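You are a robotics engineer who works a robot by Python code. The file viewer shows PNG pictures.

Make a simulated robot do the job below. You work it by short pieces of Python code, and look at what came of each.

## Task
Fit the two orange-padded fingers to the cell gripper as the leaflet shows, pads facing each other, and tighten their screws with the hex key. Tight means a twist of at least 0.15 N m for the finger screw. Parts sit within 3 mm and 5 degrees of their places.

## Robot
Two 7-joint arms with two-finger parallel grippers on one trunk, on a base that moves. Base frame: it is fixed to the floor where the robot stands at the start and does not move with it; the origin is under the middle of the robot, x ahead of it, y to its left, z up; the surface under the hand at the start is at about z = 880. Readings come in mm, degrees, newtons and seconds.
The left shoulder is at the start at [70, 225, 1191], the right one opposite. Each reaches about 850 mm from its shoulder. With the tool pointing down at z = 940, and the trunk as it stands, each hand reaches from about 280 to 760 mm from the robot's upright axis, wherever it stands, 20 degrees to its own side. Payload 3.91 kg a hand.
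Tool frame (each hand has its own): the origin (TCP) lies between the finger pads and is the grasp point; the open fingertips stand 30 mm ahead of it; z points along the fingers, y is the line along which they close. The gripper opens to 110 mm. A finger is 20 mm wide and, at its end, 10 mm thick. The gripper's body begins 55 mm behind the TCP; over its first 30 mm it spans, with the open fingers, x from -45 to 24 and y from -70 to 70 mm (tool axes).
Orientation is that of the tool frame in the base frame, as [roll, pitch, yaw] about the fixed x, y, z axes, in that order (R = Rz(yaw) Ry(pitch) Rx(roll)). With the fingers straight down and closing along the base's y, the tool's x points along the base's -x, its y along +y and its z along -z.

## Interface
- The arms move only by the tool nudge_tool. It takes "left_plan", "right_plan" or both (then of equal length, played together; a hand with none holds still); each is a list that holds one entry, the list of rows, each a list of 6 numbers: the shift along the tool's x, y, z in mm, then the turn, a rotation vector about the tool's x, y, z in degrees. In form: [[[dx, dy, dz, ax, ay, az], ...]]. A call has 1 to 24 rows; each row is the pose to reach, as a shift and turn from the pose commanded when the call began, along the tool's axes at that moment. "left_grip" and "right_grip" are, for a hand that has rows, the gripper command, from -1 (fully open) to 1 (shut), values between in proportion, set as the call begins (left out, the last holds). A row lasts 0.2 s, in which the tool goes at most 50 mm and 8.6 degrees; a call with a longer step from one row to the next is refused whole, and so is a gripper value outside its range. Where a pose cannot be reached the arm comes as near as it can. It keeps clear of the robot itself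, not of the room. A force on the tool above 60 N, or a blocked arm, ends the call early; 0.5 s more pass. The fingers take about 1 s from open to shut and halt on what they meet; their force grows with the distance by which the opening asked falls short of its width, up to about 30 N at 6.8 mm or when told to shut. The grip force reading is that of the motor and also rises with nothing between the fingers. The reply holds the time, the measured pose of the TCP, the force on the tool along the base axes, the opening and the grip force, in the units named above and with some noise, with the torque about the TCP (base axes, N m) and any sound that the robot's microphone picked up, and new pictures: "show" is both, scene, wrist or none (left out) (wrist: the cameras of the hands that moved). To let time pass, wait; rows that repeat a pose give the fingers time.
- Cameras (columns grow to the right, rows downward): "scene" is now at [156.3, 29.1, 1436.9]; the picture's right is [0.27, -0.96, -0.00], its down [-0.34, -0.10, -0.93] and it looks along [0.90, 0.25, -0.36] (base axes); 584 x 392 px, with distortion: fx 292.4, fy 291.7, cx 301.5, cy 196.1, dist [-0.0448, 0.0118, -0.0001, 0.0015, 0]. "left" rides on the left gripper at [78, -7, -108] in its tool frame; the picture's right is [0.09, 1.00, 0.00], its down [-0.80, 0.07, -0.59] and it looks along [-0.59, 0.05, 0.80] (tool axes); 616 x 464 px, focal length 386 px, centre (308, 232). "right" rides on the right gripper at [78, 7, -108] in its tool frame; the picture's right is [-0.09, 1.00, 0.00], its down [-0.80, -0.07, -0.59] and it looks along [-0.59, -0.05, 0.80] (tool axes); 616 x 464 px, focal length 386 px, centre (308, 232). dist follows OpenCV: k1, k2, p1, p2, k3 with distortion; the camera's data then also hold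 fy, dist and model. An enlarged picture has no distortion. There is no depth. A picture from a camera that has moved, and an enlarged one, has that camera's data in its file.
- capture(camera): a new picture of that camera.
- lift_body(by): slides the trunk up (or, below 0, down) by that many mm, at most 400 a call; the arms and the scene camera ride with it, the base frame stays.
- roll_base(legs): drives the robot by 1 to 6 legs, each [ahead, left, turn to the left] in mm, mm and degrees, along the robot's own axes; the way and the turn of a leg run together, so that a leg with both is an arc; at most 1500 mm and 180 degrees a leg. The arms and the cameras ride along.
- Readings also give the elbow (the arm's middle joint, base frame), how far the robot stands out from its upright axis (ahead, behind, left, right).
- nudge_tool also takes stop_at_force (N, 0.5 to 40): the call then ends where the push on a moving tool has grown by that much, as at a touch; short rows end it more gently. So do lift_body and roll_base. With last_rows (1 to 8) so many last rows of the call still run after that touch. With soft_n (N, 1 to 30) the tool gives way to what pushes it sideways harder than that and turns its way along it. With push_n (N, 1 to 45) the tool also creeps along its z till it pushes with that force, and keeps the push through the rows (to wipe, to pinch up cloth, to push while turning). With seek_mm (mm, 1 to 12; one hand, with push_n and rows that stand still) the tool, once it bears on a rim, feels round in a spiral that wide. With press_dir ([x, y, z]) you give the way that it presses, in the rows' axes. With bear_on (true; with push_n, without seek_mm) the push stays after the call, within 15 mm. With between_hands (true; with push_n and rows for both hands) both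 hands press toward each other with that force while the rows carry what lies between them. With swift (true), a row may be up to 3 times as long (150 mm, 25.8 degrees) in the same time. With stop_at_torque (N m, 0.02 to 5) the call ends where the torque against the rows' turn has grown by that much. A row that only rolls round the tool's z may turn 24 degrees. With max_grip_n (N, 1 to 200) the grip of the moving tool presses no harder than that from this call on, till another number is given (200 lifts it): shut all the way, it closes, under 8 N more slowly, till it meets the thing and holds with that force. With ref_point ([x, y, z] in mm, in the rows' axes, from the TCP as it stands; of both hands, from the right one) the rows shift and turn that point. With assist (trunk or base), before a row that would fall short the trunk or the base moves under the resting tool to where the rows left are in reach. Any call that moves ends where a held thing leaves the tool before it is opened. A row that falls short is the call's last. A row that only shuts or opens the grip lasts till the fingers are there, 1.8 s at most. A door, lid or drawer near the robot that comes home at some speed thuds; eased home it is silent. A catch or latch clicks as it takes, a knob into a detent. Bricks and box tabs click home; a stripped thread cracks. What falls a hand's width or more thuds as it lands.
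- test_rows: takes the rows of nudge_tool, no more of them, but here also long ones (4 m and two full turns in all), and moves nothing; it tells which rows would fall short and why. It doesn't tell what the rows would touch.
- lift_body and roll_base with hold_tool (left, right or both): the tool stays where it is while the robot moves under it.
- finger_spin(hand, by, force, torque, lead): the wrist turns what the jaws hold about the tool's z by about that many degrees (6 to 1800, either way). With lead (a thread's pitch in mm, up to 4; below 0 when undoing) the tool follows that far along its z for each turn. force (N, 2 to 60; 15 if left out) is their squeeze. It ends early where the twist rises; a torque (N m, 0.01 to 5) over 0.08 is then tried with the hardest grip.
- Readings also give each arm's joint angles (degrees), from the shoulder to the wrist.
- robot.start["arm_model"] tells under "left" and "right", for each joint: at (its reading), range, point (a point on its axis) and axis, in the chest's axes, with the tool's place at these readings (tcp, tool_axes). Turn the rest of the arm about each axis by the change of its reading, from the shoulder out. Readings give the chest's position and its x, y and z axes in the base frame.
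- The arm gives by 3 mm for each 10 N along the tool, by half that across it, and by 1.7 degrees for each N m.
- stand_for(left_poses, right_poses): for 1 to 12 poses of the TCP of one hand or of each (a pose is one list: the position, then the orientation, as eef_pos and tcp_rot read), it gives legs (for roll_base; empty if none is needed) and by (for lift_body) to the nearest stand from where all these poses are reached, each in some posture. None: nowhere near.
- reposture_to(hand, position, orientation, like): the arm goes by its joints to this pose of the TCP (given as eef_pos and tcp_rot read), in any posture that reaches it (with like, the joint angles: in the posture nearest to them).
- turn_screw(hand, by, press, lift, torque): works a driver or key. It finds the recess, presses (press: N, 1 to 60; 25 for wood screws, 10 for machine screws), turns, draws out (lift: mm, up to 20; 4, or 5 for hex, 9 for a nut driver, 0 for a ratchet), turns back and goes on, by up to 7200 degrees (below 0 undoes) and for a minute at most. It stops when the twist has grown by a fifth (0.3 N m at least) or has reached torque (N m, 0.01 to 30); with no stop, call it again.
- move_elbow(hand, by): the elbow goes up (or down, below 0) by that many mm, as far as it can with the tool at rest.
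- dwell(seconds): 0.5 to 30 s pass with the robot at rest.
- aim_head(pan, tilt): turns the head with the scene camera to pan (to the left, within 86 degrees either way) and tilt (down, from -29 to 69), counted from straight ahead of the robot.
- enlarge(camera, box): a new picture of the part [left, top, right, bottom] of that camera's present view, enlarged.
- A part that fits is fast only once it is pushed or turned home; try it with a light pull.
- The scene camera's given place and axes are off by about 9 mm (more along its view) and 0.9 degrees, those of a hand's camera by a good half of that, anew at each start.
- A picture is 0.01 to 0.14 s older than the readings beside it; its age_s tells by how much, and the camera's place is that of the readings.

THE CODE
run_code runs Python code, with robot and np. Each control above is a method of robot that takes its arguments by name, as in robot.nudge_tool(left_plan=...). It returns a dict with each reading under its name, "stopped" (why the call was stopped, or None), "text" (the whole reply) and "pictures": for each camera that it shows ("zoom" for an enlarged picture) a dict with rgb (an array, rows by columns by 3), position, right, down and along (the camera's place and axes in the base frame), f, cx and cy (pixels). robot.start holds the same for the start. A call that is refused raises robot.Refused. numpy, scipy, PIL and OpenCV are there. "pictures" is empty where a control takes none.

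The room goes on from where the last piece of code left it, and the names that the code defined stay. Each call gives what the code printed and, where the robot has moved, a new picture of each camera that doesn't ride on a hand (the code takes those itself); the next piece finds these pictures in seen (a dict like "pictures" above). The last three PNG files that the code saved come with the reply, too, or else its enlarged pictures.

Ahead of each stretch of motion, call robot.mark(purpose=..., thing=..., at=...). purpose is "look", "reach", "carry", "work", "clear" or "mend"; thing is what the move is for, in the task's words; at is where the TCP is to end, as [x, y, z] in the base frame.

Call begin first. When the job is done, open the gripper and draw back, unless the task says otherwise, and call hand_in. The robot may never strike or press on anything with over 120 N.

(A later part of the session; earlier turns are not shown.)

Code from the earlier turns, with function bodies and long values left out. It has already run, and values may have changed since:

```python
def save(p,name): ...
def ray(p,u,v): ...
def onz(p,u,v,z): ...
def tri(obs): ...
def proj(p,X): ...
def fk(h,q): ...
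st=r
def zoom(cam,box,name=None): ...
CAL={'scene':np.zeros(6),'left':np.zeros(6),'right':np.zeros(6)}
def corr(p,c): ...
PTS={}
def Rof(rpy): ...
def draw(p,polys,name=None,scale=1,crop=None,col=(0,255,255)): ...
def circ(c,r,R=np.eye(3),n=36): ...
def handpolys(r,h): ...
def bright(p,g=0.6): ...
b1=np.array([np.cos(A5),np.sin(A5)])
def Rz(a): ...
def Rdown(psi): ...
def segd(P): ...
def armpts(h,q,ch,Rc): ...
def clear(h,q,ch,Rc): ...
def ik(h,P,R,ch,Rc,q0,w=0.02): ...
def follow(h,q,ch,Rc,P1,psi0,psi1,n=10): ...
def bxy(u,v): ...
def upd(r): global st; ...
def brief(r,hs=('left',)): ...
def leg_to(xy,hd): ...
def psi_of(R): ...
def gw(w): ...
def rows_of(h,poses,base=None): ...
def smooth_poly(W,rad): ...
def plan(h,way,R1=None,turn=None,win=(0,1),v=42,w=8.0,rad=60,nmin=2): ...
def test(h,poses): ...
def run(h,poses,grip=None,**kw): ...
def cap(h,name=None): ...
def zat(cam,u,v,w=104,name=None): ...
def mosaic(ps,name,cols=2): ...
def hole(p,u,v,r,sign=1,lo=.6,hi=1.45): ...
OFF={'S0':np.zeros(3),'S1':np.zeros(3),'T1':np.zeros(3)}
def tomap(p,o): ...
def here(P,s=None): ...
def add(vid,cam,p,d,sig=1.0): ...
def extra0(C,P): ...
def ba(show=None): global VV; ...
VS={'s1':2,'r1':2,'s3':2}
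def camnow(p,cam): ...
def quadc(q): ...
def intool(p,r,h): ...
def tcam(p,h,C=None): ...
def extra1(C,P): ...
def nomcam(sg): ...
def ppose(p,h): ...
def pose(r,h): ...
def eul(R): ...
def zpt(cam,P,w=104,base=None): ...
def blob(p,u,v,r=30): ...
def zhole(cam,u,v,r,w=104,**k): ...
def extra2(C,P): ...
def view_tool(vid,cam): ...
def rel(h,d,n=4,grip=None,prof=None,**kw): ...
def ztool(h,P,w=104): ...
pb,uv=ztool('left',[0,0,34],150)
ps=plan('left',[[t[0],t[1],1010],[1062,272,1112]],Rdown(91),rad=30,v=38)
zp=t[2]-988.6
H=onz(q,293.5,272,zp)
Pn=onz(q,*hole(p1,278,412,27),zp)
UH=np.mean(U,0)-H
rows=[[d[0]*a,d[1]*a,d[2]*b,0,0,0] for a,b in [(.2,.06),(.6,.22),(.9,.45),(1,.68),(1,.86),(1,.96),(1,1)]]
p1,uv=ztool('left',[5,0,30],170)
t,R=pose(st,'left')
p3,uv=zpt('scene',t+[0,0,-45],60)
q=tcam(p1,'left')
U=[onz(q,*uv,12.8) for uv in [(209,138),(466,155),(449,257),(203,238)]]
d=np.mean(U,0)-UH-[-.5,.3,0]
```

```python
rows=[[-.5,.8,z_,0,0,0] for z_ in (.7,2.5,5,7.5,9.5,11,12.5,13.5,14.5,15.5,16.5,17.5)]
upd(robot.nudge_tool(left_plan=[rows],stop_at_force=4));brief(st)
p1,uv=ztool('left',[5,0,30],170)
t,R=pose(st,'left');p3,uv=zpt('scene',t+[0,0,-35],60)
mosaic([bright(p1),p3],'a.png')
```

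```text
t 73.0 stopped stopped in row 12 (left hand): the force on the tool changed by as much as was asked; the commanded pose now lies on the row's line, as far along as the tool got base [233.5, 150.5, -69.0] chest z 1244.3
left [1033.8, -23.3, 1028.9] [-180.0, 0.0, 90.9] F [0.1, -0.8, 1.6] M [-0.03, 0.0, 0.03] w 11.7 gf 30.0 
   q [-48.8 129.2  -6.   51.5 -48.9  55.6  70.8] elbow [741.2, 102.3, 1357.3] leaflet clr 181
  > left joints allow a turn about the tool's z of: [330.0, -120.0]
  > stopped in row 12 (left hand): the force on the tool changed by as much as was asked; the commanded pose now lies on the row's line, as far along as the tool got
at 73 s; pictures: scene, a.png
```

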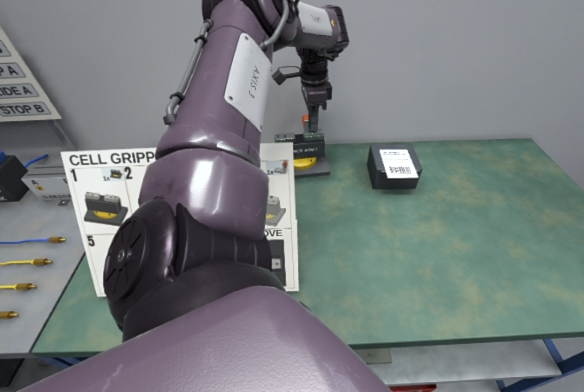

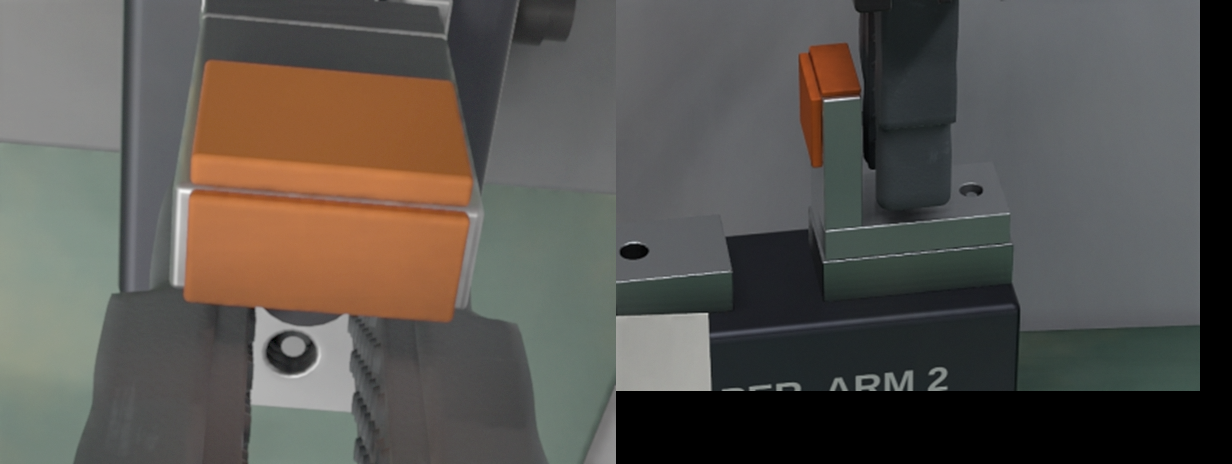

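```python
robot.mark(purpose='clear',thing='first finger screw',at=[1034,-23,1095])
upd(robot.nudge_tool(left_plan=[[[0]*6]],left_grip=gw(23)));brief(st)
t,R=pose(st,'left')
uA=PTS['A_s']-PTS['A_p'];uA[2]=0;uA/=np.linalg.norm(uA);psA=np.degrees(np.arctan2(uA[1],uA[0]))%360-90;GA=PTS['A_s']+22.2*uA;print(psA,GA)
robot.mark(purpose='reach',thing='second orange-padded finger',at=[GA[0],GA[1],928])
ps=plan('left',[[t[0],t[1],1095],[1036,48,1090]],Rdown(psA),turn=psA-91,win=(.42,1),rad=20,w=8,v=35);print(len(ps),test('left',ps)['text'])
run('left',ps)
if not st['stopped']:
    p3,uv=zpt('scene',PTS['hR']+[0,20,15],60);p4,uv=zpt('left',PTS['hR']+[0,0,15],130)
    upd(robot.roll_base(legs=[leg_to(bxy(217,470),-69.4)]));brief(st);cur='T3';OFF[cur]=np.zeros(3)
    L11=cap('left');p5,uv=zpt('left',PTS['A_s'],150);mosaic([p3,p4,L11,p5],'a.png')
    for n in ['A_p','A_s','s2','k6','g1','g1s','g2','g2s']: print(n,proj(camnow(L11,'left'),PTS[n]).round())
```

```text
t 74.1 stopped None base [233.5, 150.5, -69.0] chest z 1244.3
left [1034.1, -23.0, 1028.6] [-179.8, -0.1, 91.0] F [-0.4, 0.1, -1.0] M [-0.03, -0.02, -0.01] w 22.6 gf 0.0 
   q [-49.  129.3  -6.   51.4 -48.8  55.7  70.8] elbow [741.7, 104.1, 1353.1] leaflet clr 181
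  > left_mean force: [-0.07, -0.5, 0.71]
  > right_mean force: [-0.03, -0.1, 0.17]
  > left joints allow a turn about the tool's z of: [330.0, -120.0]
133.6260436822448 [1073.88308577  351.2310748   888.38803881]
9 every row is in reach
t 76.4 stopped None base [233.5, 150.5, -69.0] chest z 1244.3
left [1036.6, 47.1, 1090.4] [-179.9, 0.0, 133.6] F [0.7, 0.1, 0.0] M [-0.03, 0.03, 0.0] w 22.6 gf 0.0 
   q [-35.9 125.2  -8.8  48.8 -69.5  53.1  91.2] elbow [742.3, 144.3, 1369.4] leaflet clr 214
  > left joints allow a turn about the tool's z of: [360.0, -90.0]
   err [ 2.1 -1.1  0.5] [0.01 0.05 0.04]
t 79.0 stopped None base [263.8, 449.0, -69.8] chest z 1245.1
left [1064.3, 338.7, 1090.0] [-179.9, 0.0, 133.1] F [0.2, 0.3, -0.4] M [-0.01, 0.0, 0.01] w 22.6 gf 0.0 
   q [-36.  125.2  -8.9  48.8 -69.5  53.1  91.2] elbow [767.2, 439.5, 1370.3] leaflet clr 215
A_p [380.  86.]
A_s [356.  84.]
s2 [479.  15.]
k6 [268. -28.]
g1 [192.  98.]
g1s [174.  79.]
g2 [308. 135.]
g2s [294. 118.]
at 79 s; pictures: scene, a.png
```

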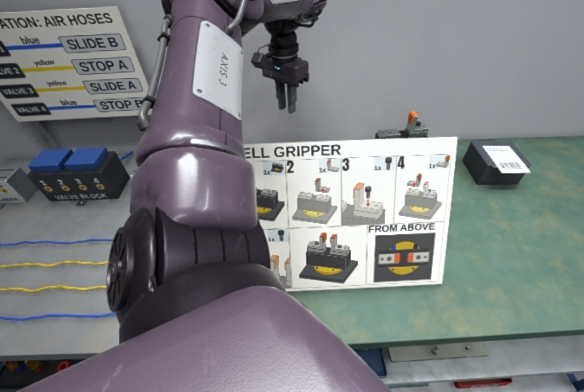

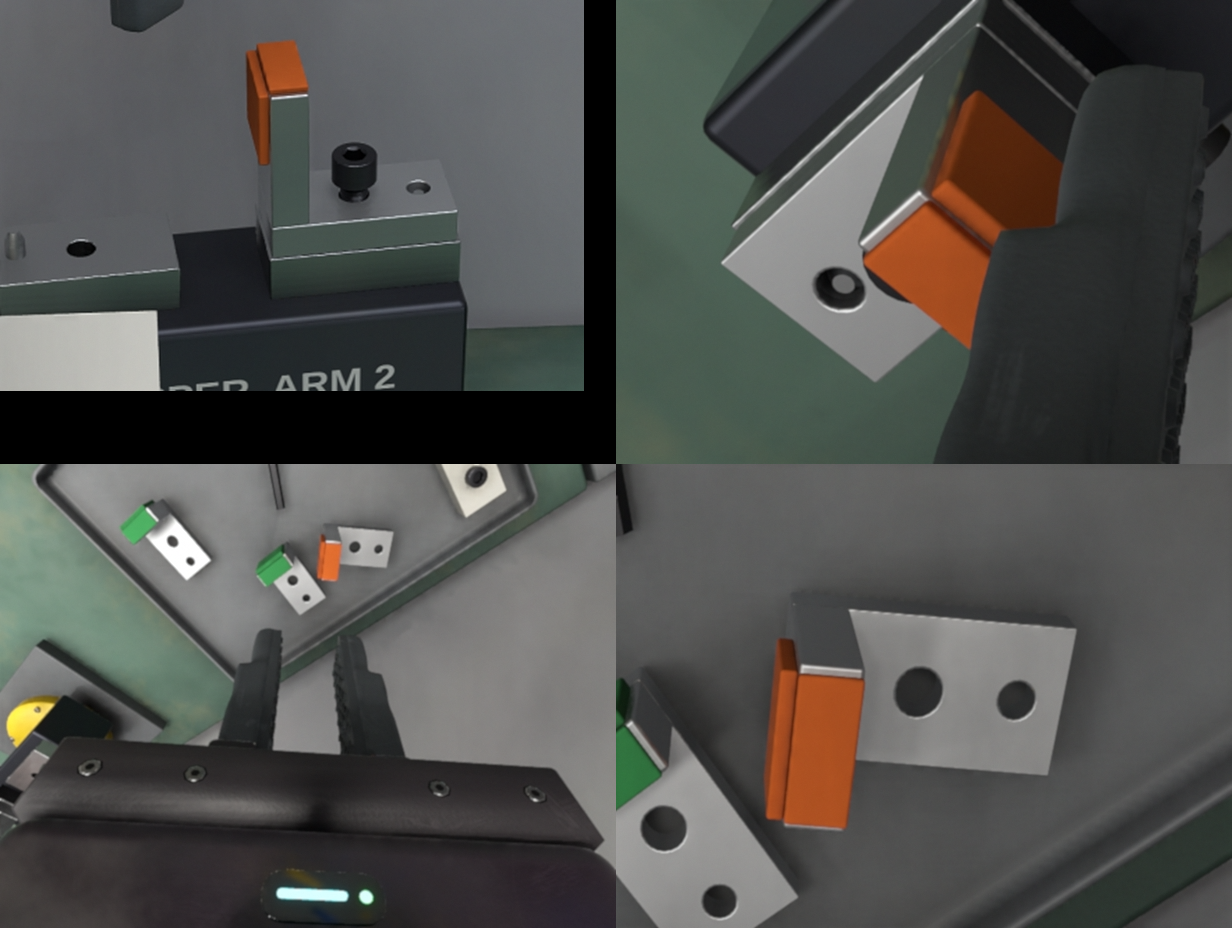

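```python
add('l11','left',p5,dict(A_p=hole(p5,400,236,19),A_s=hole(p5,302,228,24),g2=hole(p5,103,437,17),g2s=hole(p5,47,364,22)));VS['l11']=1.8
p,uv=zhole('left',190.5,97,4.4);add('l11','left',p,{'g1':uv},.8)
ba(show=['A_p','A_s'])
t,R=view_tool('l11','left');uA=PTS['A_s']-PTS['A_p'];uA[2]=0;uA/=np.linalg.norm(uA);GA=PTS['A_s']+22.2*uA
Rg=Rdown(psA);G=GA+Rg@[1.5,0,0];G[2]=982
tt,RR=pose(st,'left');Rm=RR@R.T
ps=plan('left',[tt+Rm@(G-t)],Rdown(psi_of(Rm@Rg)),v=30);print(test('left',ps)['text'])
run('left',ps)
p1,uv=ztool('left',[-3,8,75],220)
def jaw(w,z,sg): return [np.array([x,sg*y,z]) for x,y in [(-10,w/2),(10,w/2),(10,w/2+12),(-10,w/2+12)]]
draw(bright(tcam(p1,'left'),.8),[jaw(23,67,-1),jaw(23,50,1),jaw(23,50,-1)],'a.png',2)
```

```text
hole 399.6 235.6 axes 35.8 40.6 72
  hole 302.0 227.3 axes 46.6 51.2 72
  hole 103.0 436.6 axes 32.8 34.3 72
  hole 47.3 363.7 axes 44.8 45.7 72
  hole 307.3 233.9 axes 49.7 59.8 70
cost 18.0 n 88
scene [-1.92  1.8   1.66 -0.49 -0.65  0.41] [4.09 4.2  2.98 0.26 0.25 0.21]
left [-0.16 -1.66 -8.25  0.36  0.1  -0.14] [0.45 1.22 1.54 0.12 0.15 0.16]
right [-0.87 -2.82 -0.05  0.22 -0.16 -0.22] [2.35 2.44 2.43 0.19 0.17 0.19]
A_p [1102.4  379.2  888.4] [0.7 0.6 2.2]
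A_s [1088.6  366.1  888.4] [0.6 0.6 2.2]
T2 [-0.71  0.82  0.07] [1.34 1.17 0.17]
C2 [-0.  0. -0.] [20.  20.   1.5]
T3 [1.29 0.52 0.  ] [1.34 1.21 0.17]
every row is in reach
t 80.7 stopped None base [263.8, 449.0, -69.8] chest z 1245.1
left [1071.0, 352.4, 980.9] [-180.0, -0.2, 133.5] F [0.3, 1.0, 0.4] M [0.0, 0.0, 0.0] w 22.6 gf 0.1 
   q [-46.3 116.1  -1.2  50.6 -58.2  44.6  98.2] elbow [787.5, 452.6, 1321.7] leaflet clr 155
  > left joints allow a turn about the tool's z of: [360.0, -90.0]
   err [-0.6  2.4  0.8] [ 0.06  0.18 -0.09]
at 81 s; pictures: scene, a.png
```

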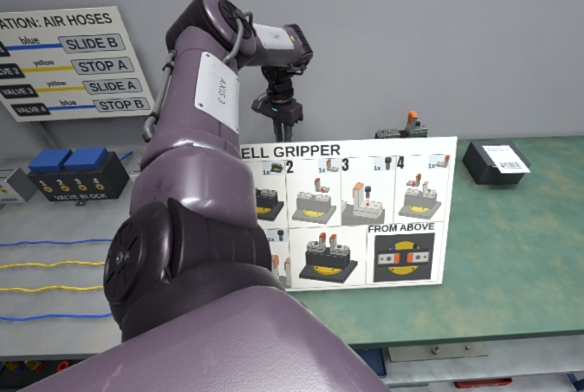

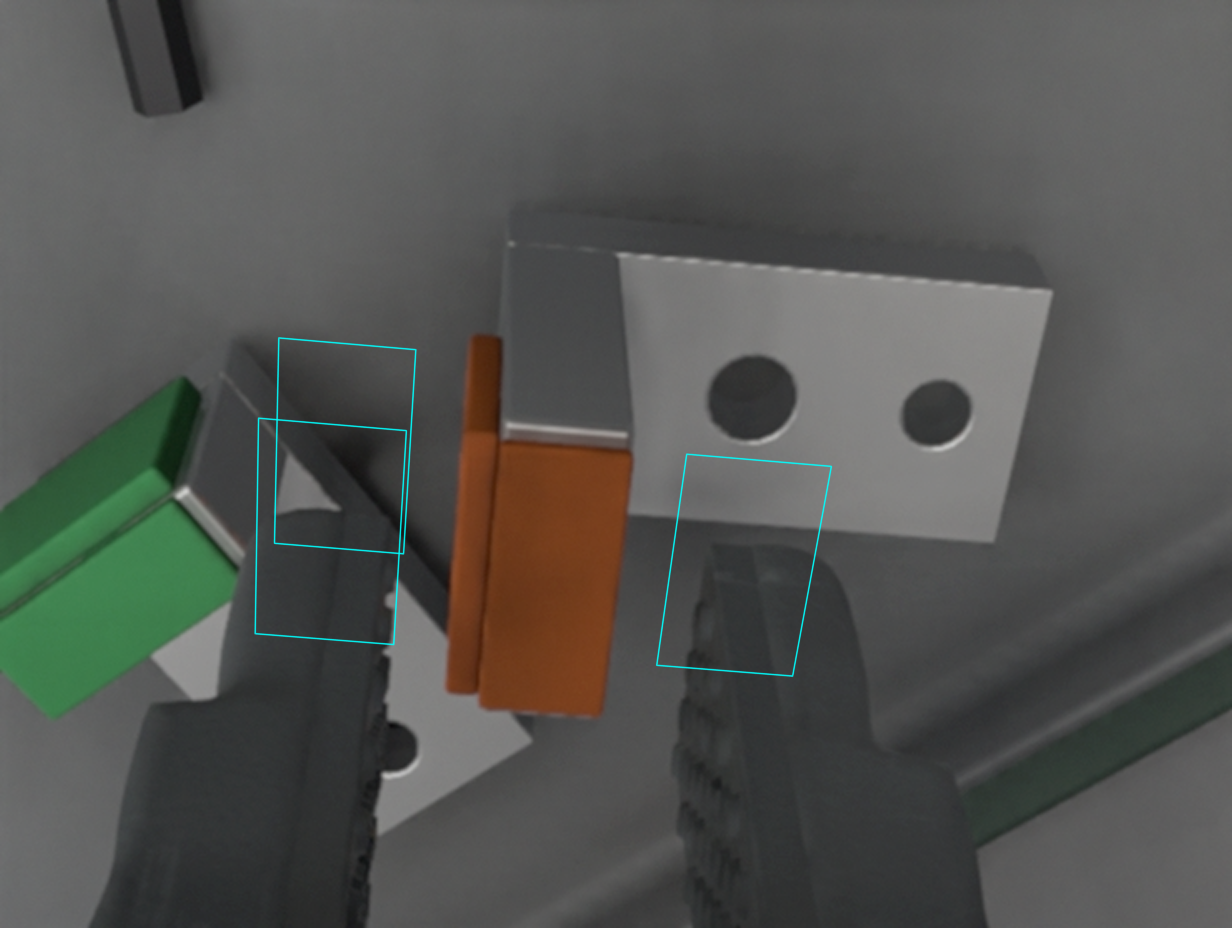

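```python
q=tcam(p1,'left');Hs=onz(q,*hole(p1,376,199,22),93.3);Hp=onz(q,*hole(p1,468.5,207.5,18),93.3);print(Hs,Hp)
dy=Hs[1]-22.2;print(dy);assert abs(dy)<2
rows=[[0,dy,z_,0,0,0] for z_ in (5,15,27,39,49,55)]
upd(robot.nudge_tool(left_plan=[rows],stop_at_force=6));brief(st)
if not st['stopped']:
    upd(robot.nudge_tool(left_plan=[[[0]*6]*3],left_grip=1));brief(st)
    za=zat('left',350,205,200);zA0=pose(st,'left')[0][2]
    robot.mark(purpose='carry',thing='second orange-padded finger',at=[1034,36,1026])
    upd(robot.nudge_tool(left_plan=[[[0,0,-d,0,0,0] for d in (2,6,12,20)]]));brief(st)
    zb=zat('left',350,205,200)
    mosaic([za,zb],'a.png')
```

```text
hole 375.5 198.4 axes 41.4 45.3 72
  hole 467.6 206.1 axes 31.4 36.3 72
[-2.79388863 22.33384338 93.3       ] [-2.75329673 41.36055296 93.3       ]
0.13384337540118807
t 83.3 stopped None base [263.8, 449.0, -69.8] chest z 1244.5
left [1071.4, 351.3, 925.6] [-180.0, -0.3, 133.5] F [0.3, 0.8, 0.3] M [0.03, -0.02, 0.0] w 22.6 gf 0.1 
   q [-58.5 114.6   4.9  49.3 -49.2  43.9 104. ] elbow [794.4, 442.4, 1290.5] leaflet clr 122
  > left joints allow a turn about the tool's z of: [340.0, -70.0]
t 84.4 stopped None base [263.8, 449.0, -69.8] chest z 1244.5
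left [1071.7, 351.4, 925.6] [179.8, 0.1, 133.4] F [0.3, 0.8, -0.4] M [0.01, 0.02, -0.01] w 13.8 gf 29.9 
   q [-57.3 114.2   4.7  50.1 -49.6  42.7 103.8] elbow [792.8, 448.0, 1295.9] leaflet clr 124
  > left_mean force: [-0.16, 0.22, -0.01]
  > right_mean force: [0.02, -0.16, -0.24]
  > left joints allow a turn about the tool's z of: [340.0, -70.0]
t 85.6 stopped None base [263.8, 449.0, -69.8] chest z 1244.5
left [1072.1, 352.0, 946.3] [179.8, 0.1, 133.4] F [0.2, -0.1, -1.2] M [0.01, 0.07, 0.02] w 13.8 gf 29.7 
   q [-52.8 114.6   2.4  50.5 -52.9  43.  101.5] elbow [792.4, 453.6, 1306.2] leaflet clr 135
  > left joints allow a turn about the tool's z of: [350.0, -80.0]
at 86 s; pictures: scene, a.png
```

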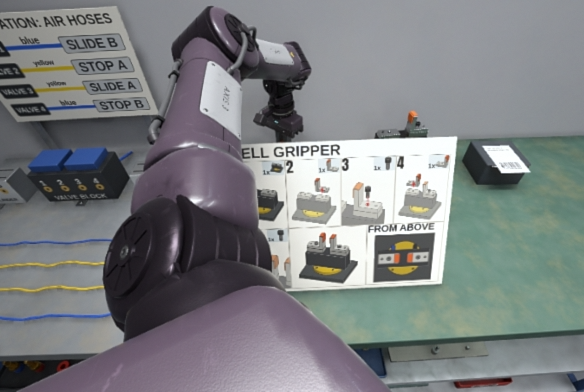

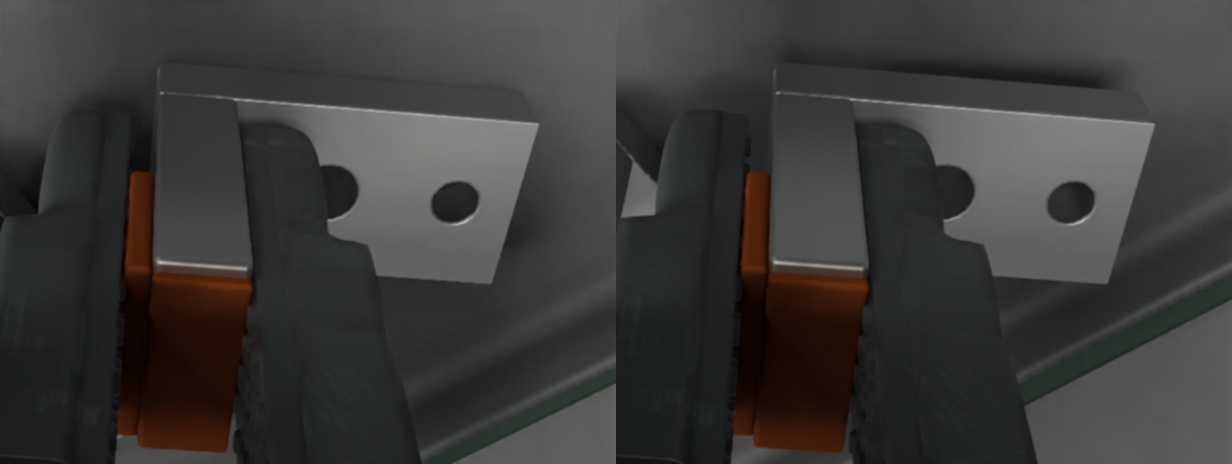

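```python
t,R=pose(st,'left')
ps=plan('left',[[t[0],t[1],995],[1062,341,1088]],Rdown(180.6),turn=47.2,win=(.2,1),rad=30,w=7,v=25);print(len(ps),test('left',ps)['text'])
run('left',ps)
if not st['stopped']:
    upd(robot.roll_base(legs=[leg_to(bxy(218,165),-69.5)]));brief(st);cur='C3';OFF[cur]=OFF['C1'].copy()
    L12=cap('left');p1,uv=zpt('left',PTS['hL']+[0,-5,0],130);p2,uv=zpt('left',PTS['hR']+[0,0,12],150)
    p3=zat('left',350,205,200)
    mosaic([L12,p1,p2,p3],'a.png')
```

```text
10 every row is in reach
t 88.0 stopped None base [263.8, 449.0, -69.8] chest z 1243.8
left [1061.1, 341.5, 1086.8] [179.9, -0.2, -179.5] F [-0.2, 0.5, -0.3] M [-0.01, -0.01, 0.0] w 13.8 gf 29.5 
   q [-34.9 123.8  -6.9  49.1 -72.3  50.4 136.7] elbow [769.8, 445.8, 1365.4] leaflet clr 212
  > left joints allow a turn about the tool's z of: [360.0, -40.0]
   err [ 0.2  0.7 -0.1] [0.1  0.12 0.  ]
t 90.9 stopped None base [232.5, 145.9, -69.9] chest z 1243.9
left [1030.4, 40.8, 1086.6] [179.8, -0.2, -179.3] F [0.0, 0.1, -0.5] M [-0.04, 0.0, -0.02] w 13.8 gf 30.1 
   q [-34.8 123.8  -6.9  49.2 -72.4  50.3 136.6] elbow [739.4, 145.6, 1370.2] leaflet clr 212
at 91 s; pictures: scene, a.png
```

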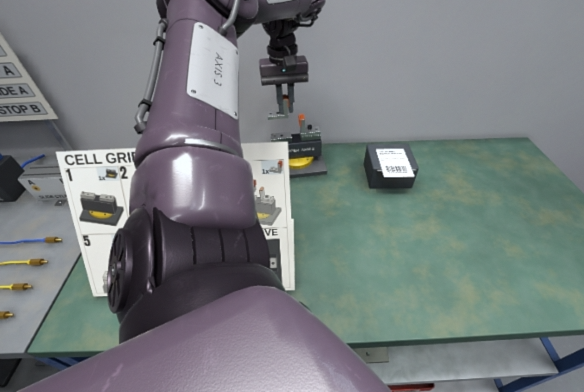

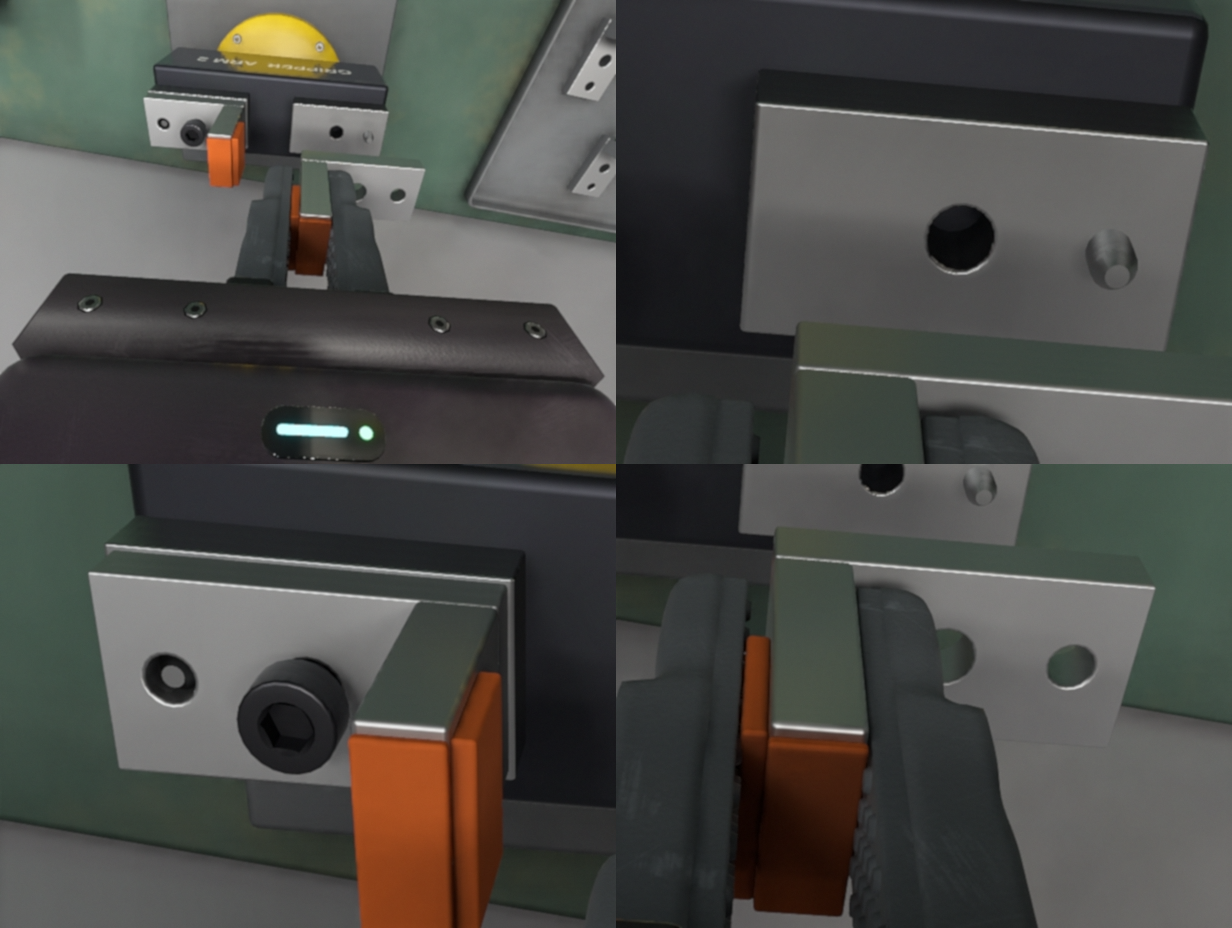

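```python
D=np.linalg.norm(PTS['pL']-PTS['pR']);q1=tcam(p1,'left');q2=tcam(p2,'left');q3=tcam(p3,'left')
from scipy.optimize import brentq
zp=brentq(lambda z:np.linalg.norm(onz(q1,501,276,z)-onz(q2,174,213,z))-D,80,120)
PL,PR=onz(q1,501,276,zp),onz(q2,174,213,zp);print(D,PL,PR,'by pose',pose(st,'left')[0][2]-PTS['pL'][2])
zB=brentq(lambda z:np.linalg.norm(onz(q3,158,92,z)-onz(q3,539,124,z))-53.79,25,50)
c=[onz(q3,*uv,zB) for uv in [(158,92),(539,124),(492,283)]];Hh=onz(q3,455.5,202.5,zB);print(zB,zA0-888.4,np.round(c,2),Hh)
a_s=np.degrees(np.arctan2(-(PL-PR)[0],(PL-PR)[1]));a_p=np.degrees(np.arctan2(-(c[1]-c[0])[0],(c[1]-c[0])[1]));print('angles',a_s,a_p)
dth=a_s-a_p-.3
d=PL-Rz(dth)@Hh;d[2]=zp-(zB+9)-5;print(d,dth);assert np.abs(d[:2]).max()<8 and abs(dth)<1.5
rows=[[d[0]*a,d[1]*a,d[2]*b,0,0,dth*a] for a,b in [(.3,.08),(.75,.3),(1,.56),(1,.8),(1,.95),(1,1)]]
upd(robot.nudge_tool(left_plan=[rows]));brief(st)
PRe=Rz(-dth)@(PR-d);print('expect',PRe)
p1,uv=ztool('left',PRe,104);print(uv);p2=zat('left',355,180,180);p3,uv=zpt('scene',PTS['hL']+[0,-20,25],60)
mosaic([p1,p2,p3],'a.png')
```

```text
118.2837876888699 [ -1.96885197  36.36484831 100.27923864] [ -2.44951773 -81.91796274 100.27923864] by pose 100.02190654215474
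36.9314618452748 37.596651189705085 [[ 12.37  -3.9   36.93]
 [ 12.32  49.89  36.93]
 [-14.93  49.95  36.93]] [-1.31263984 41.09062377 36.93146185]
angles -0.2328315257424259 0.057464970051249495
[-1.07961528 -4.7371181  49.34777679] -0.5902964957936754
t 92.4 stopped None base [232.5, 145.9, -69.9] chest z 1243.9
left [1032.0, 36.5, 1037.6] [179.9, -0.3, -178.7] F [-0.6, 1.2, -0.4] M [-0.05, 0.0, -0.02] w 13.8 gf 30.1 
   q [-39.3 119.8  -2.1  51.  -67.5  45.6 141.5] elbow [748.3, 148.1, 1345.4] leaflet clr 185
  > left joints allow a turn about the tool's z of: [360.0, -40.0]
expect [ -0.57467909 -77.19086186  50.93146185]
[307.70358499 232.05432202]
at 92 s; pictures: scene, a.png
```

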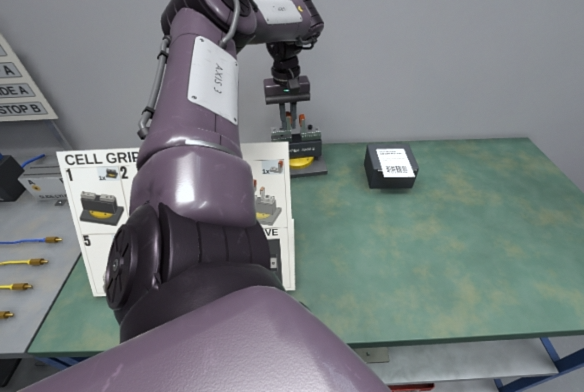

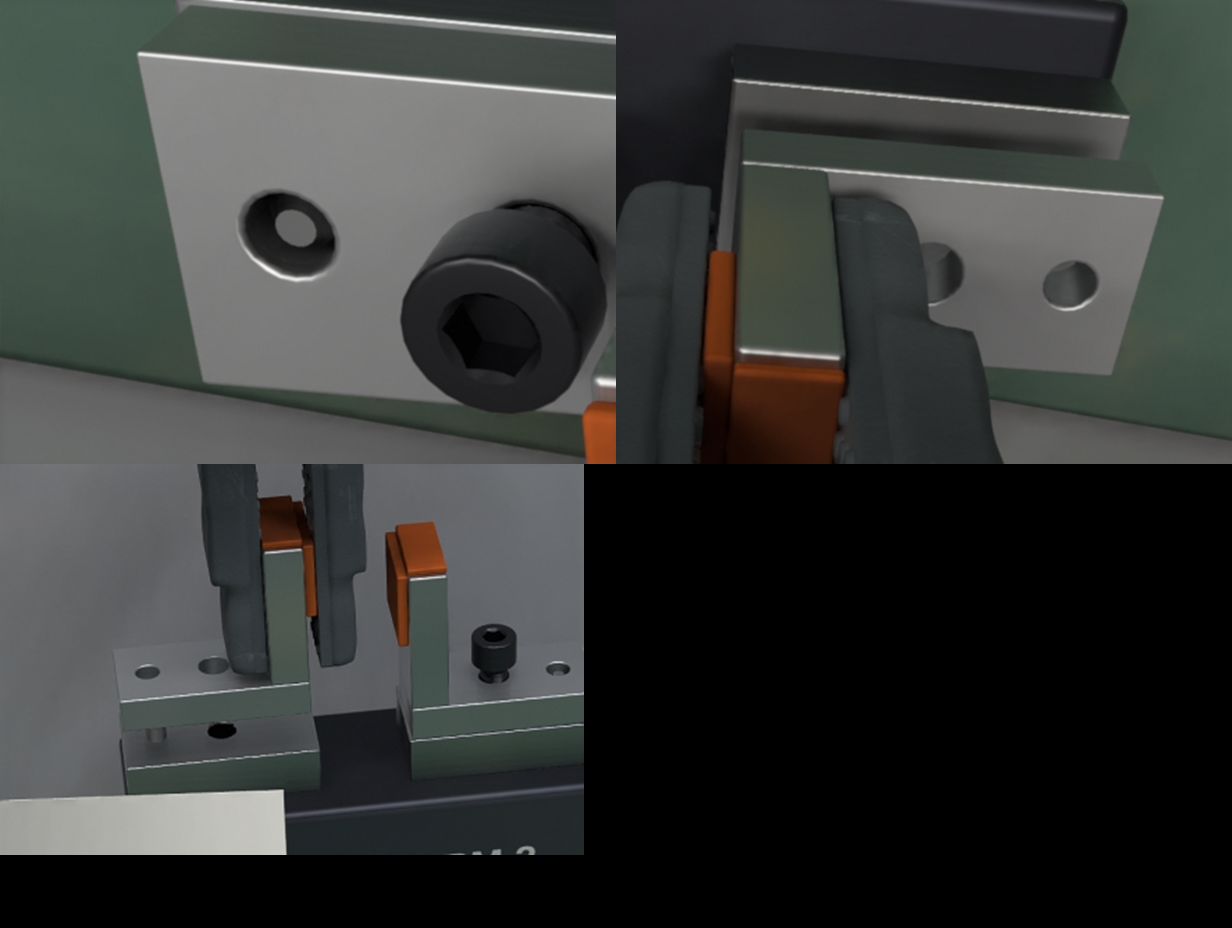

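```python
e=onz(tcam(p1,'left'),296,228,PRe[2])-PRe;print(e)
q=tcam(p2,'left');s_=[onz(q,*uv,59.4) for uv in [(118,81),(513,117)]];c_=[onz(q,*uv,zB) for uv in [(127,162),(546,197)]];print(np.round(s_,2),np.round(c_,2))
ang=lambda a,b:np.degrees(np.arctan2(-(b-a)[0],(b-a)[1]));dth=float(np.clip(ang(*s_)-ang(*c_),-.6,.6));print(dth)
rows=[[e[0],e[1],d,0,0,dth] for d in (2,4.5,7,9,11,12.5,14,15,16,17)]
upd(robot.nudge_tool(left_plan=[rows],stop_at_force=6));brief(st)
p2=zat('left',355,180,180);p3,uv=zpt('scene',PTS['hL']+[0,-30,25],60)
mosaic([p2,p3],'a.png')
```

```text
[ 2.69483272e-01 -8.58670442e-01  1.42108547e-14]
[[13.7  -5.19 59.4 ]
 [13.42 50.27 59.4 ]] [[12.39 -3.56 36.93]
 [12.37 49.67 36.93]]
0.2597111842729995
t 94.6 stopped stopped in row 8 (left hand): the force on the tool changed by as much as was asked; the commanded pose now lies on the row's line, as far along as the tool got base [232.5, 145.9, -69.9] chest z 1244.2
left [1032.6, 34.4, 1026.0] [179.8, -0.2, -178.7] F [-0.3, 0.9, 0.6] M [0.02, -0.06, 0.01] w 13.8 gf 30.1 
   q [-40.5 119.   -1.   51.5 -66.2  44.5 142.7] elbow [753.0, 151.3, 1342.5] leaflet clr 179
  > left joints allow a turn about the tool's z of: [360.0, -40.0]
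  > stopped in row 8 (left hand): the force on the tool changed by as much as was asked; the commanded pose now lies on the row's line, as far along as the tool got
at 95 s; pictures: scene, a.png
```

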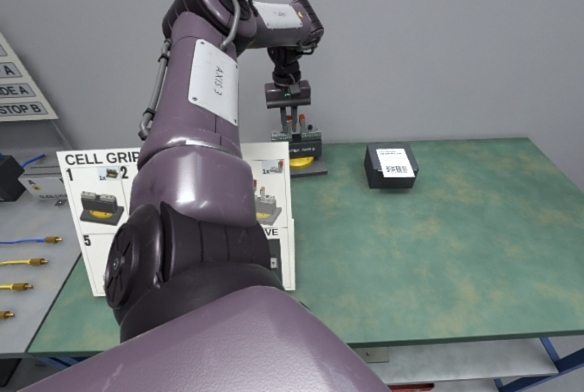

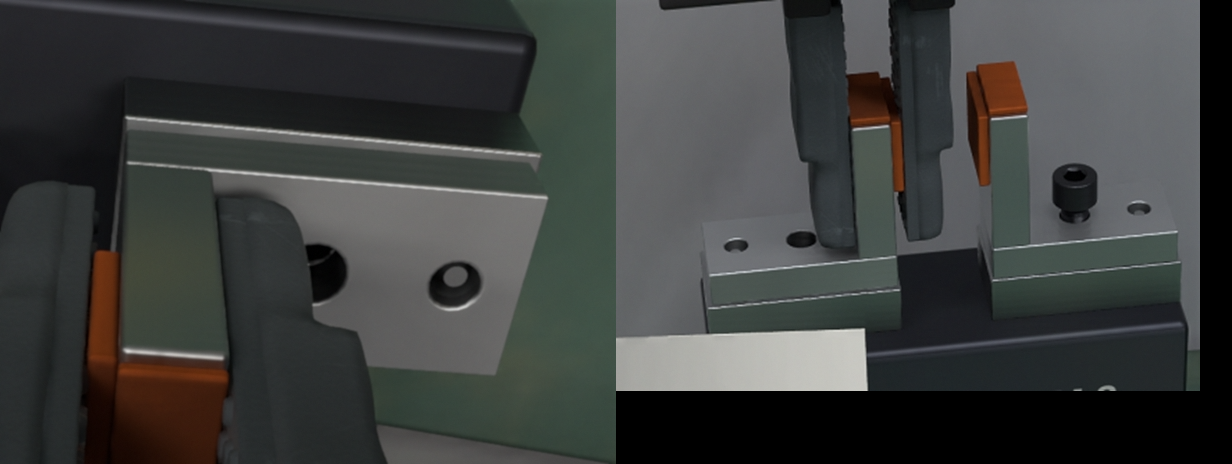

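```python
upd(robot.nudge_tool(left_plan=[[[.5,0,.8,0,0,0],[.5,0,2,0,0,0]]]));brief(st)
p2=zat('left',355,180,180);p3,uv=zpt('scene',PTS['hL']+[0,-30,25],60)
mosaic([p2,p3],'a.png')
```

```text
t 95.1 stopped None base [232.5, 145.9, -69.9] chest z 1244.3
left [1032.2, 34.4, 1025.9] [179.9, 0.0, -178.6] F [1.6, 0.7, 5.1] M [0.07, -0.16, -0.02] w 13.8 gf 29.9 
   q [-40.1 118.8  -1.   51.9 -66.2  43.9 142.7] elbow [750.1, 149.9, 1343.4] leaflet clr 179
  > left joints allow a turn about the tool's z of: [360.0, -40.0]
at 95 s; pictures: scene, a.png
```

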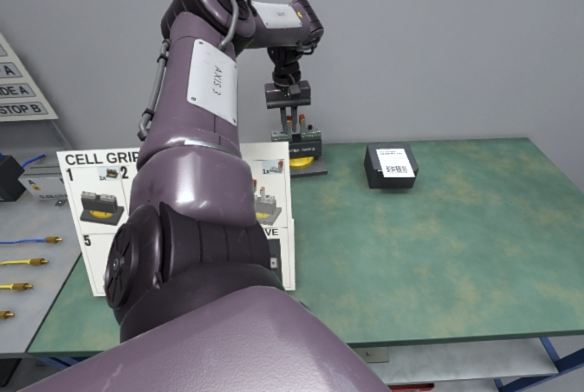

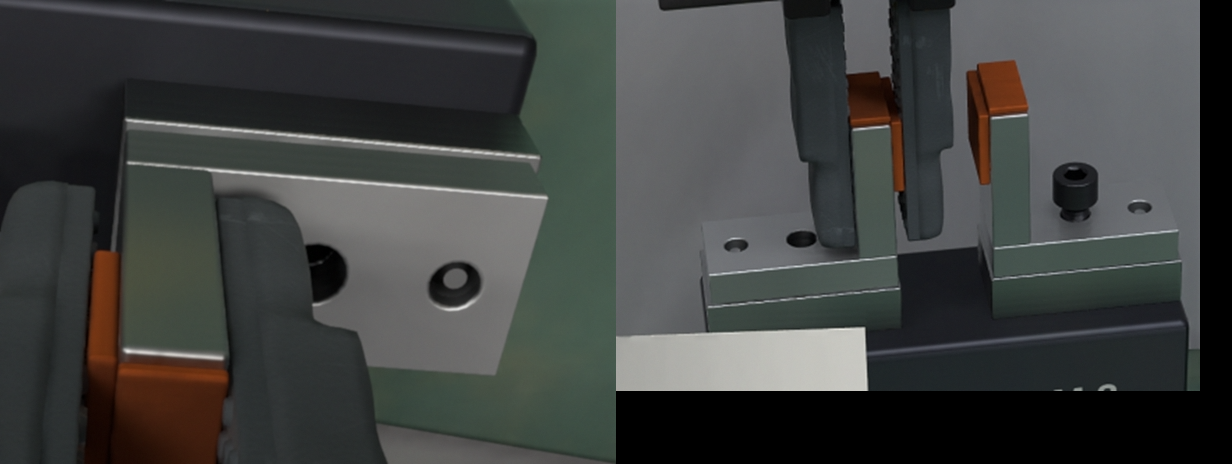

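```python
robot.mark(purpose='clear',thing='second orange-padded finger',at=[1032,34,1095])
upd(robot.nudge_tool(left_plan=[[[0,0,-1.3,0,0,0]]*3],left_grip=gw(22)));brief(st)
assert st['left_width']>19
t,R=pose(st,'left')
robot.mark(purpose='reach',thing='second finger screw',at=[1105,457,935])
ps=plan('left',[[t[0],t[1],1095],[1052,135,1070]],Rdown(175),turn=-6,win=(.45,1),rad=22,w=8,v=35);print(len(ps),test('left',ps)['text'])
run('left',ps)
if not st['stopped']:
    p3,uv=zpt('scene',PTS['hL']+[0,-35,25],60);p4,uv=zpt('left',PTS['hL']+[0,0,10],130)
    upd(robot.roll_base(legs=[leg_to(bxy(222,490),-70.5)]));brief(st);cur='T4';OFF[cur]=np.zeros(3)
    L13=cap('left');p5,uv=zpt('left',PTS['s2']+[-15,0,-8],150);mosaic([p3,p4,L13,p5],'a.png')
    print(proj(camnow(p5,'left'),PTS['s2']))
```

```text
t 96.3 stopped None base [232.5, 145.9, -69.9] chest z 1244.2
left [1029.4, 33.6, 1025.6] [179.8, -0.1, -178.6] F [-0.9, 0.1, 0.7] M [-0.01, 0.02, -0.01] w 21.7 gf 0.0 
   q [-39.9 118.7  -1.   52.2 -66.3  43.6 142.8] elbow [752.2, 152.8, 1340.1] leaflet clr 179
  > left_mean force: [0.15, 0.14, 0.67]
  > right_mean force: [0.05, -0.23, 0.04]
  > left joints allow a turn about the tool's z of: [360.0, -40.0]
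7 every row is in reach
t 98.2 stopped None base [232.5, 145.9, -69.9] chest z 1244.4
left [1051.7, 136.2, 1072.3] [-179.7, 0.0, 174.9] F [-0.4, 0.7, -0.2] M [0.0, 0.01, -0.01] w 21.7 gf 0.1 
   q [-25.  118.1 -22.2  47.5 -68.4  51.8 123.1] elbow [743.9, 185.9, 1358.0] leaflet clr 201
  > left joints allow a turn about the tool's z of: [360.0, -60.0]
   err [-0.9  2.6  1.3] [-0.3  -0.07 -0.11]
t 100.9 stopped None base [263.4, 472.2, -70.2] chest z 1244.4
left [1082.7, 453.2, 1071.7] [-180.0, 0.0, 174.1] F [-0.5, 0.2, -0.4] M [0.03, -0.01, 0.03] w 21.7 gf 0.1 
   q [-25.5 118.3 -22.2  47.3 -68.4  52.  123.2] elbow [774.4, 502.6, 1361.3] leaflet clr 201
[308.71783133 328.82831726]
at 101 s; pictures: scene, a.png
```

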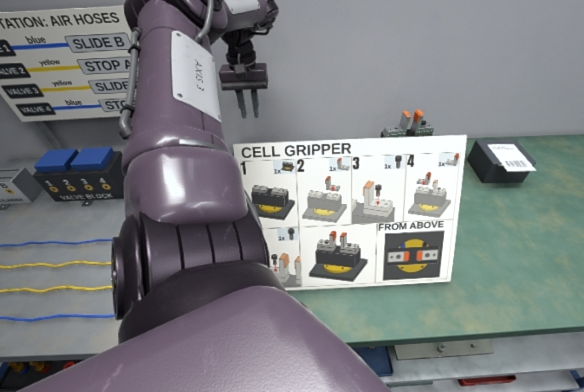

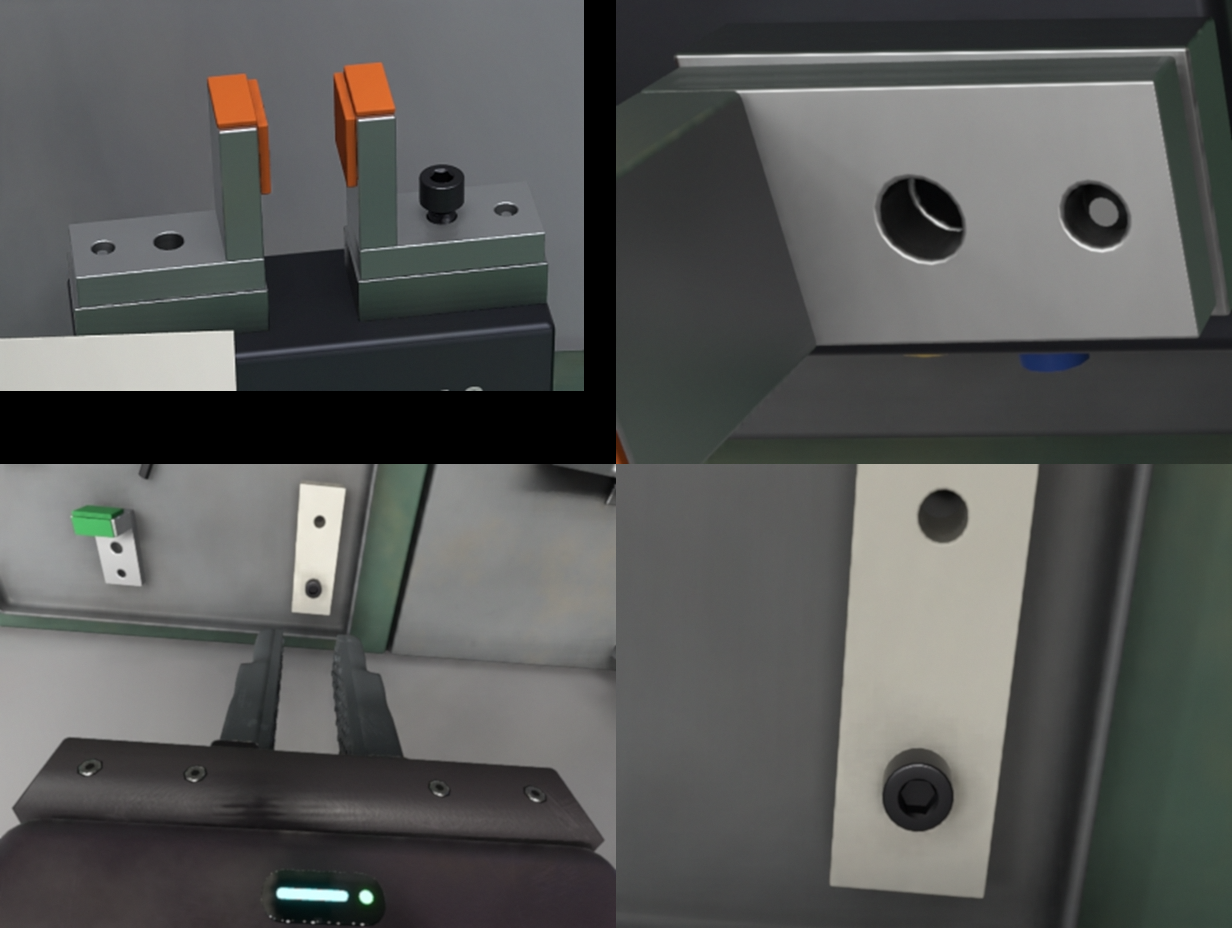

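```python
t,R=pose(st,'left');t=(t+np.array(st['left_eef_pos']))/2
P=onz(tcam(p5,'left'),301.5,334,t[2]-905.8);print(P)
print('back edge',[onz(corr(L13,CAL['left']),*uv,874.5)[:2]@b1 for uv in [(100,171),(380,189)]])
tgt=t+R@P+[0,0,45]
st['_ppleft']=(t,R)
ps=plan('left',[tgt+[0,0,35],tgt],Rdown(174.7),v=28,rad=30);r=test('left',ps+[(tgt-[0,0,19],Rdown(174.7))]);print(r['text'])
assert 'every row' in r['text']
run('left',ps)
p1,uv=ztool('left',[0,0,45],150);print(uv)
draw(bright(tcam(p1,'left')),[circ([0,0,45],6.5)],'a.png',1)
```

```text
[-21.24825526   5.99348751 165.75418483]
back edge [np.float64(1126.726852260762), np.float64(1124.2779805713346)]
every row is in reach
t 102.7 stopped None base [263.4, 472.1, -70.2] chest z 1244.5
left [1103.8, 455.8, 950.7] [179.8, 0.0, 174.6] F [-0.3, 0.1, -0.7] M [-0.05, 0.0, -0.03] w 21.7 gf 0.1 
   q [-52.5 110.7  -7.6  41.6 -47.8  51.8 136.8] elbow [794.0, 489.0, 1291.2] leaflet clr 128
  > left joints allow a turn about the tool's z of: [360.0, -40.0]
   err [ 0.  -1.3 -0.3] [ 0.02 -0.07  0.  ]
[308.05126308 231.9772976 ]
at 103 s; pictures: scene, a.png
```

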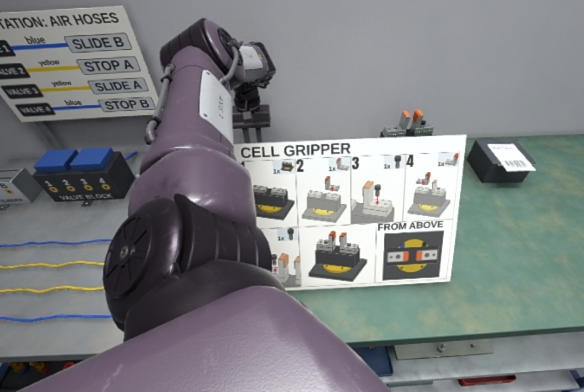

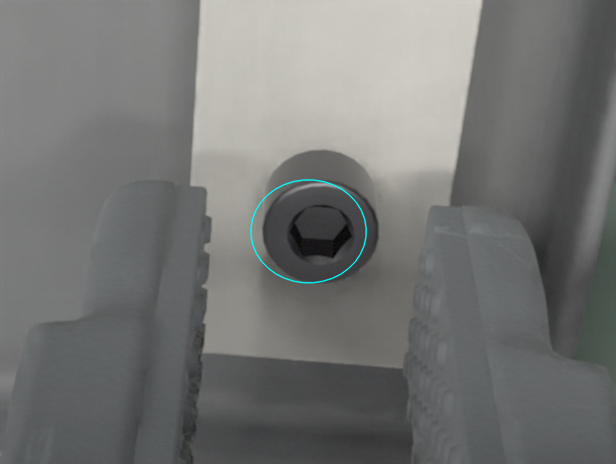

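```python
P=onz(tcam(p1,'left'),320.5,234.5,45);print(P)
rows=[[P[0],P[1],d,0,0,0] for d in (4,9,13,15.5,17,18,19)]
upd(robot.nudge_tool(left_plan=[rows],stop_at_force=3));brief(st)
upd(robot.nudge_tool(left_plan=[[[0,0,-.9,0,0,0]]*5],left_grip=1));brief(st)
pa,uv=ztool('left',[0,0,34],150)
assert 10.5<st['left_width']<13.5
robot.mark(purpose='carry',thing='second finger screw',at=[1033,57,1029])
upd(robot.nudge_tool(left_plan=[[[0,0,-d,0,0,0] for d in (2,6,12,20,30,40)]]));brief(st)
pb,uv=ztool('left',[0,0,34],150)
mosaic([bright(pa),bright(pb)],'a.png')
```

```text
[-0.19093916  1.42559327 45.        ]
t 104.7 stopped stopped in row 7 (left hand): the force on the tool changed by as much as was asked; the commanded pose now lies on the row's line, as far along as the tool got base [263.4, 472.1, -70.2] chest z 1244.1
left [1104.5, 456.7, 934.9] [179.9, -0.1, 174.5] F [-1.2, 0.3, 2.3] M [0.0, 0.04, 0.02] w 21.3 gf 0.0 
   q [-57.4 110.   -5.1  40.9 -43.9  52.  139.5] elbow [794.7, 485.2, 1284.0] leaflet clr 116
  > left joints allow a turn about the tool's z of: [360.0, -40.0]
  > stopped in row 7 (left hand): the force on the tool changed by as much as was asked; the commanded pose now lies on the row's line, as far along as the tool got
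t 106.2 stopped None base [263.4, 472.1, -70.2] chest z 1243.7
left [1104.7, 456.8, 935.2] [180.0, -0.1, 174.5] F [0.4, 0.6, 0.2] M [0.04, -0.01, 0.0] w 12.0 gf 30.2 
   q [-57.3 110.1  -5.2  40.9 -44.1  52.1 139.3] elbow [794.7, 485.2, 1284.0] leaflet clr 117
  > left_mean force: [-0.11, -0.19, 0.0]
  > right_mean force: [-0.23, 0.03, 0.06]
  > left joints allow a turn about the tool's z of: [360.0, -40.0]
t 108.0 stopped None base [263.4, 472.1, -70.2] chest z 1243.7
left [1104.6, 457.9, 974.4] [180.0, -0.1, 174.5] F [-0.5, 0.1, 0.2] M [0.04, 0.0, -0.04] w 12.0 gf 29.4 
   q [-48.2 111.7 -10.5  41.  -51.8  53.1 133.5] elbow [791.1, 492.3, 1301.7] leaflet clr 139
  > left joints allow a turn about the tool's z of: [360.0, -50.0]
at 108 s; pictures: scene, a.png
```

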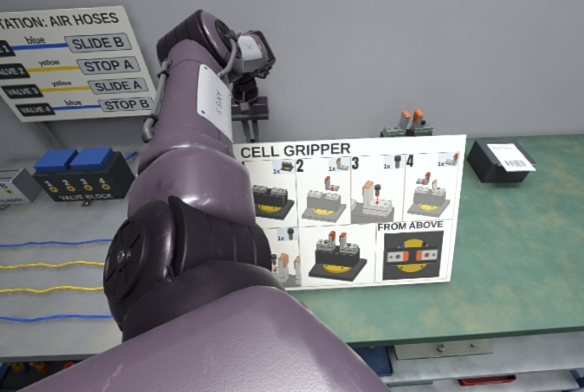

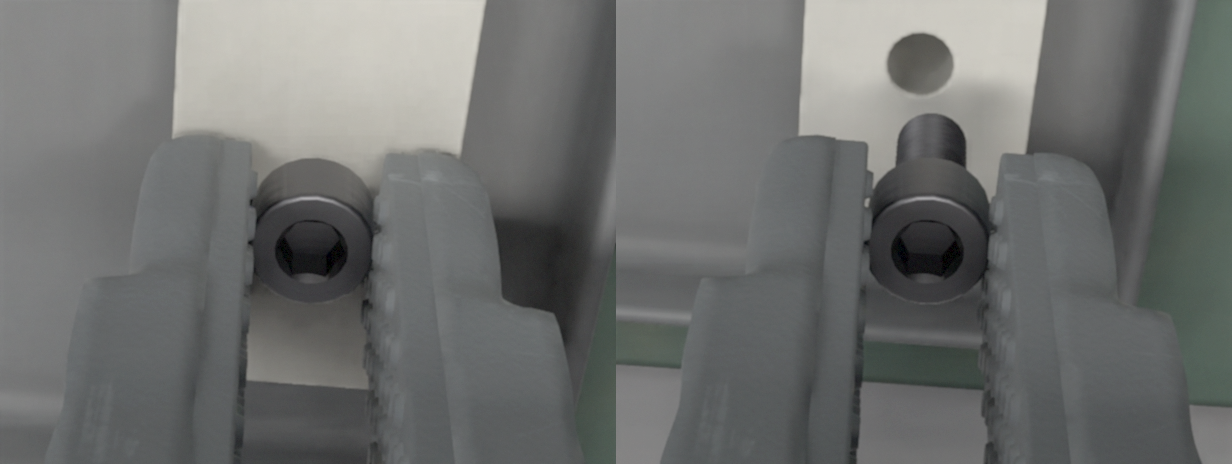

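```python
q=tcam(pb,'left');SH=onz(q,312,251,28.5);print('head',SH,'tip edge',onz(q,316,114,51))
t,R=pose(st,'left')
ps=plan('left',[[t[0]-8,t[1]-5,1000],[1058,353,1085]],Rdown(91),turn=-83.5,win=(.25,1),rad=30,v=35);print(len(ps),test('left',ps)['text'])
def wallclr(P,R): return 1123-max(b1@(P+R@np.array(c))[:2] for c in [(-45,60,-70),(-45,-60,-70),(24,60,-70),(24,-60,-70),(105,15,-120),(105,-25,-120)])
print([round(wallclr(*p)) for p in ps]);assert min(wallclr(*p) for p in ps)>8
run('left',ps)
if not st['stopped']:
    upd(robot.roll_base(legs=[leg_to(bxy(218,200),-69.8)]));brief(st);cur='C4';OFF[cur]=OFF['C1'].copy()
    L14=cap('left');p1,uv=zpt('left',PTS['hL']+[0,8,9],104)
    mosaic([L14,p1],'a.png')
```

```text
head [ 0.90147834  0.33698898 28.5       ] tip edge [ 5.67638547  0.39178165 51.        ]
14 every row is in reach
[23, 30, 26, 21, 18, 16, 15, 16, 17, 20, 24, 30, 35, 38]
t 111.3 stopped None base [263.4, 472.1, -70.2] chest z 1243.7
left [1055.5, 353.0, 1084.8] [-179.9, 0.0, 90.9] F [0.7, 0.0, -0.3] M [-0.01, -0.01, 0.04] w 12.0 gf 29.5 
   q [-28.7 132.  -27.2  62.6 -43.8  58.7  71.2] elbow [747.9, 459.6, 1407.4] leaflet clr 223
  > left joints allow a turn about the tool's z of: [340.0, -130.0]
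   err [-1.3  0.8  0.1] [ 0.02  0.11 -0.07]
t 114.1 stopped None base [238.2, 175.7, -69.6] chest z 1244.0
left [1033.1, 64.2, 1085.2] [-179.9, -0.2, 91.5] F [-0.4, -0.8, -0.5] M [0.03, 0.01, 0.0] w 12.0 gf 30.4 
   q [-28.8 132.  -27.1  62.5 -43.8  58.7  71.3] elbow [726.4, 167.9, 1406.2] leaflet clr 224
at 114 s; pictures: scene, a.png
```

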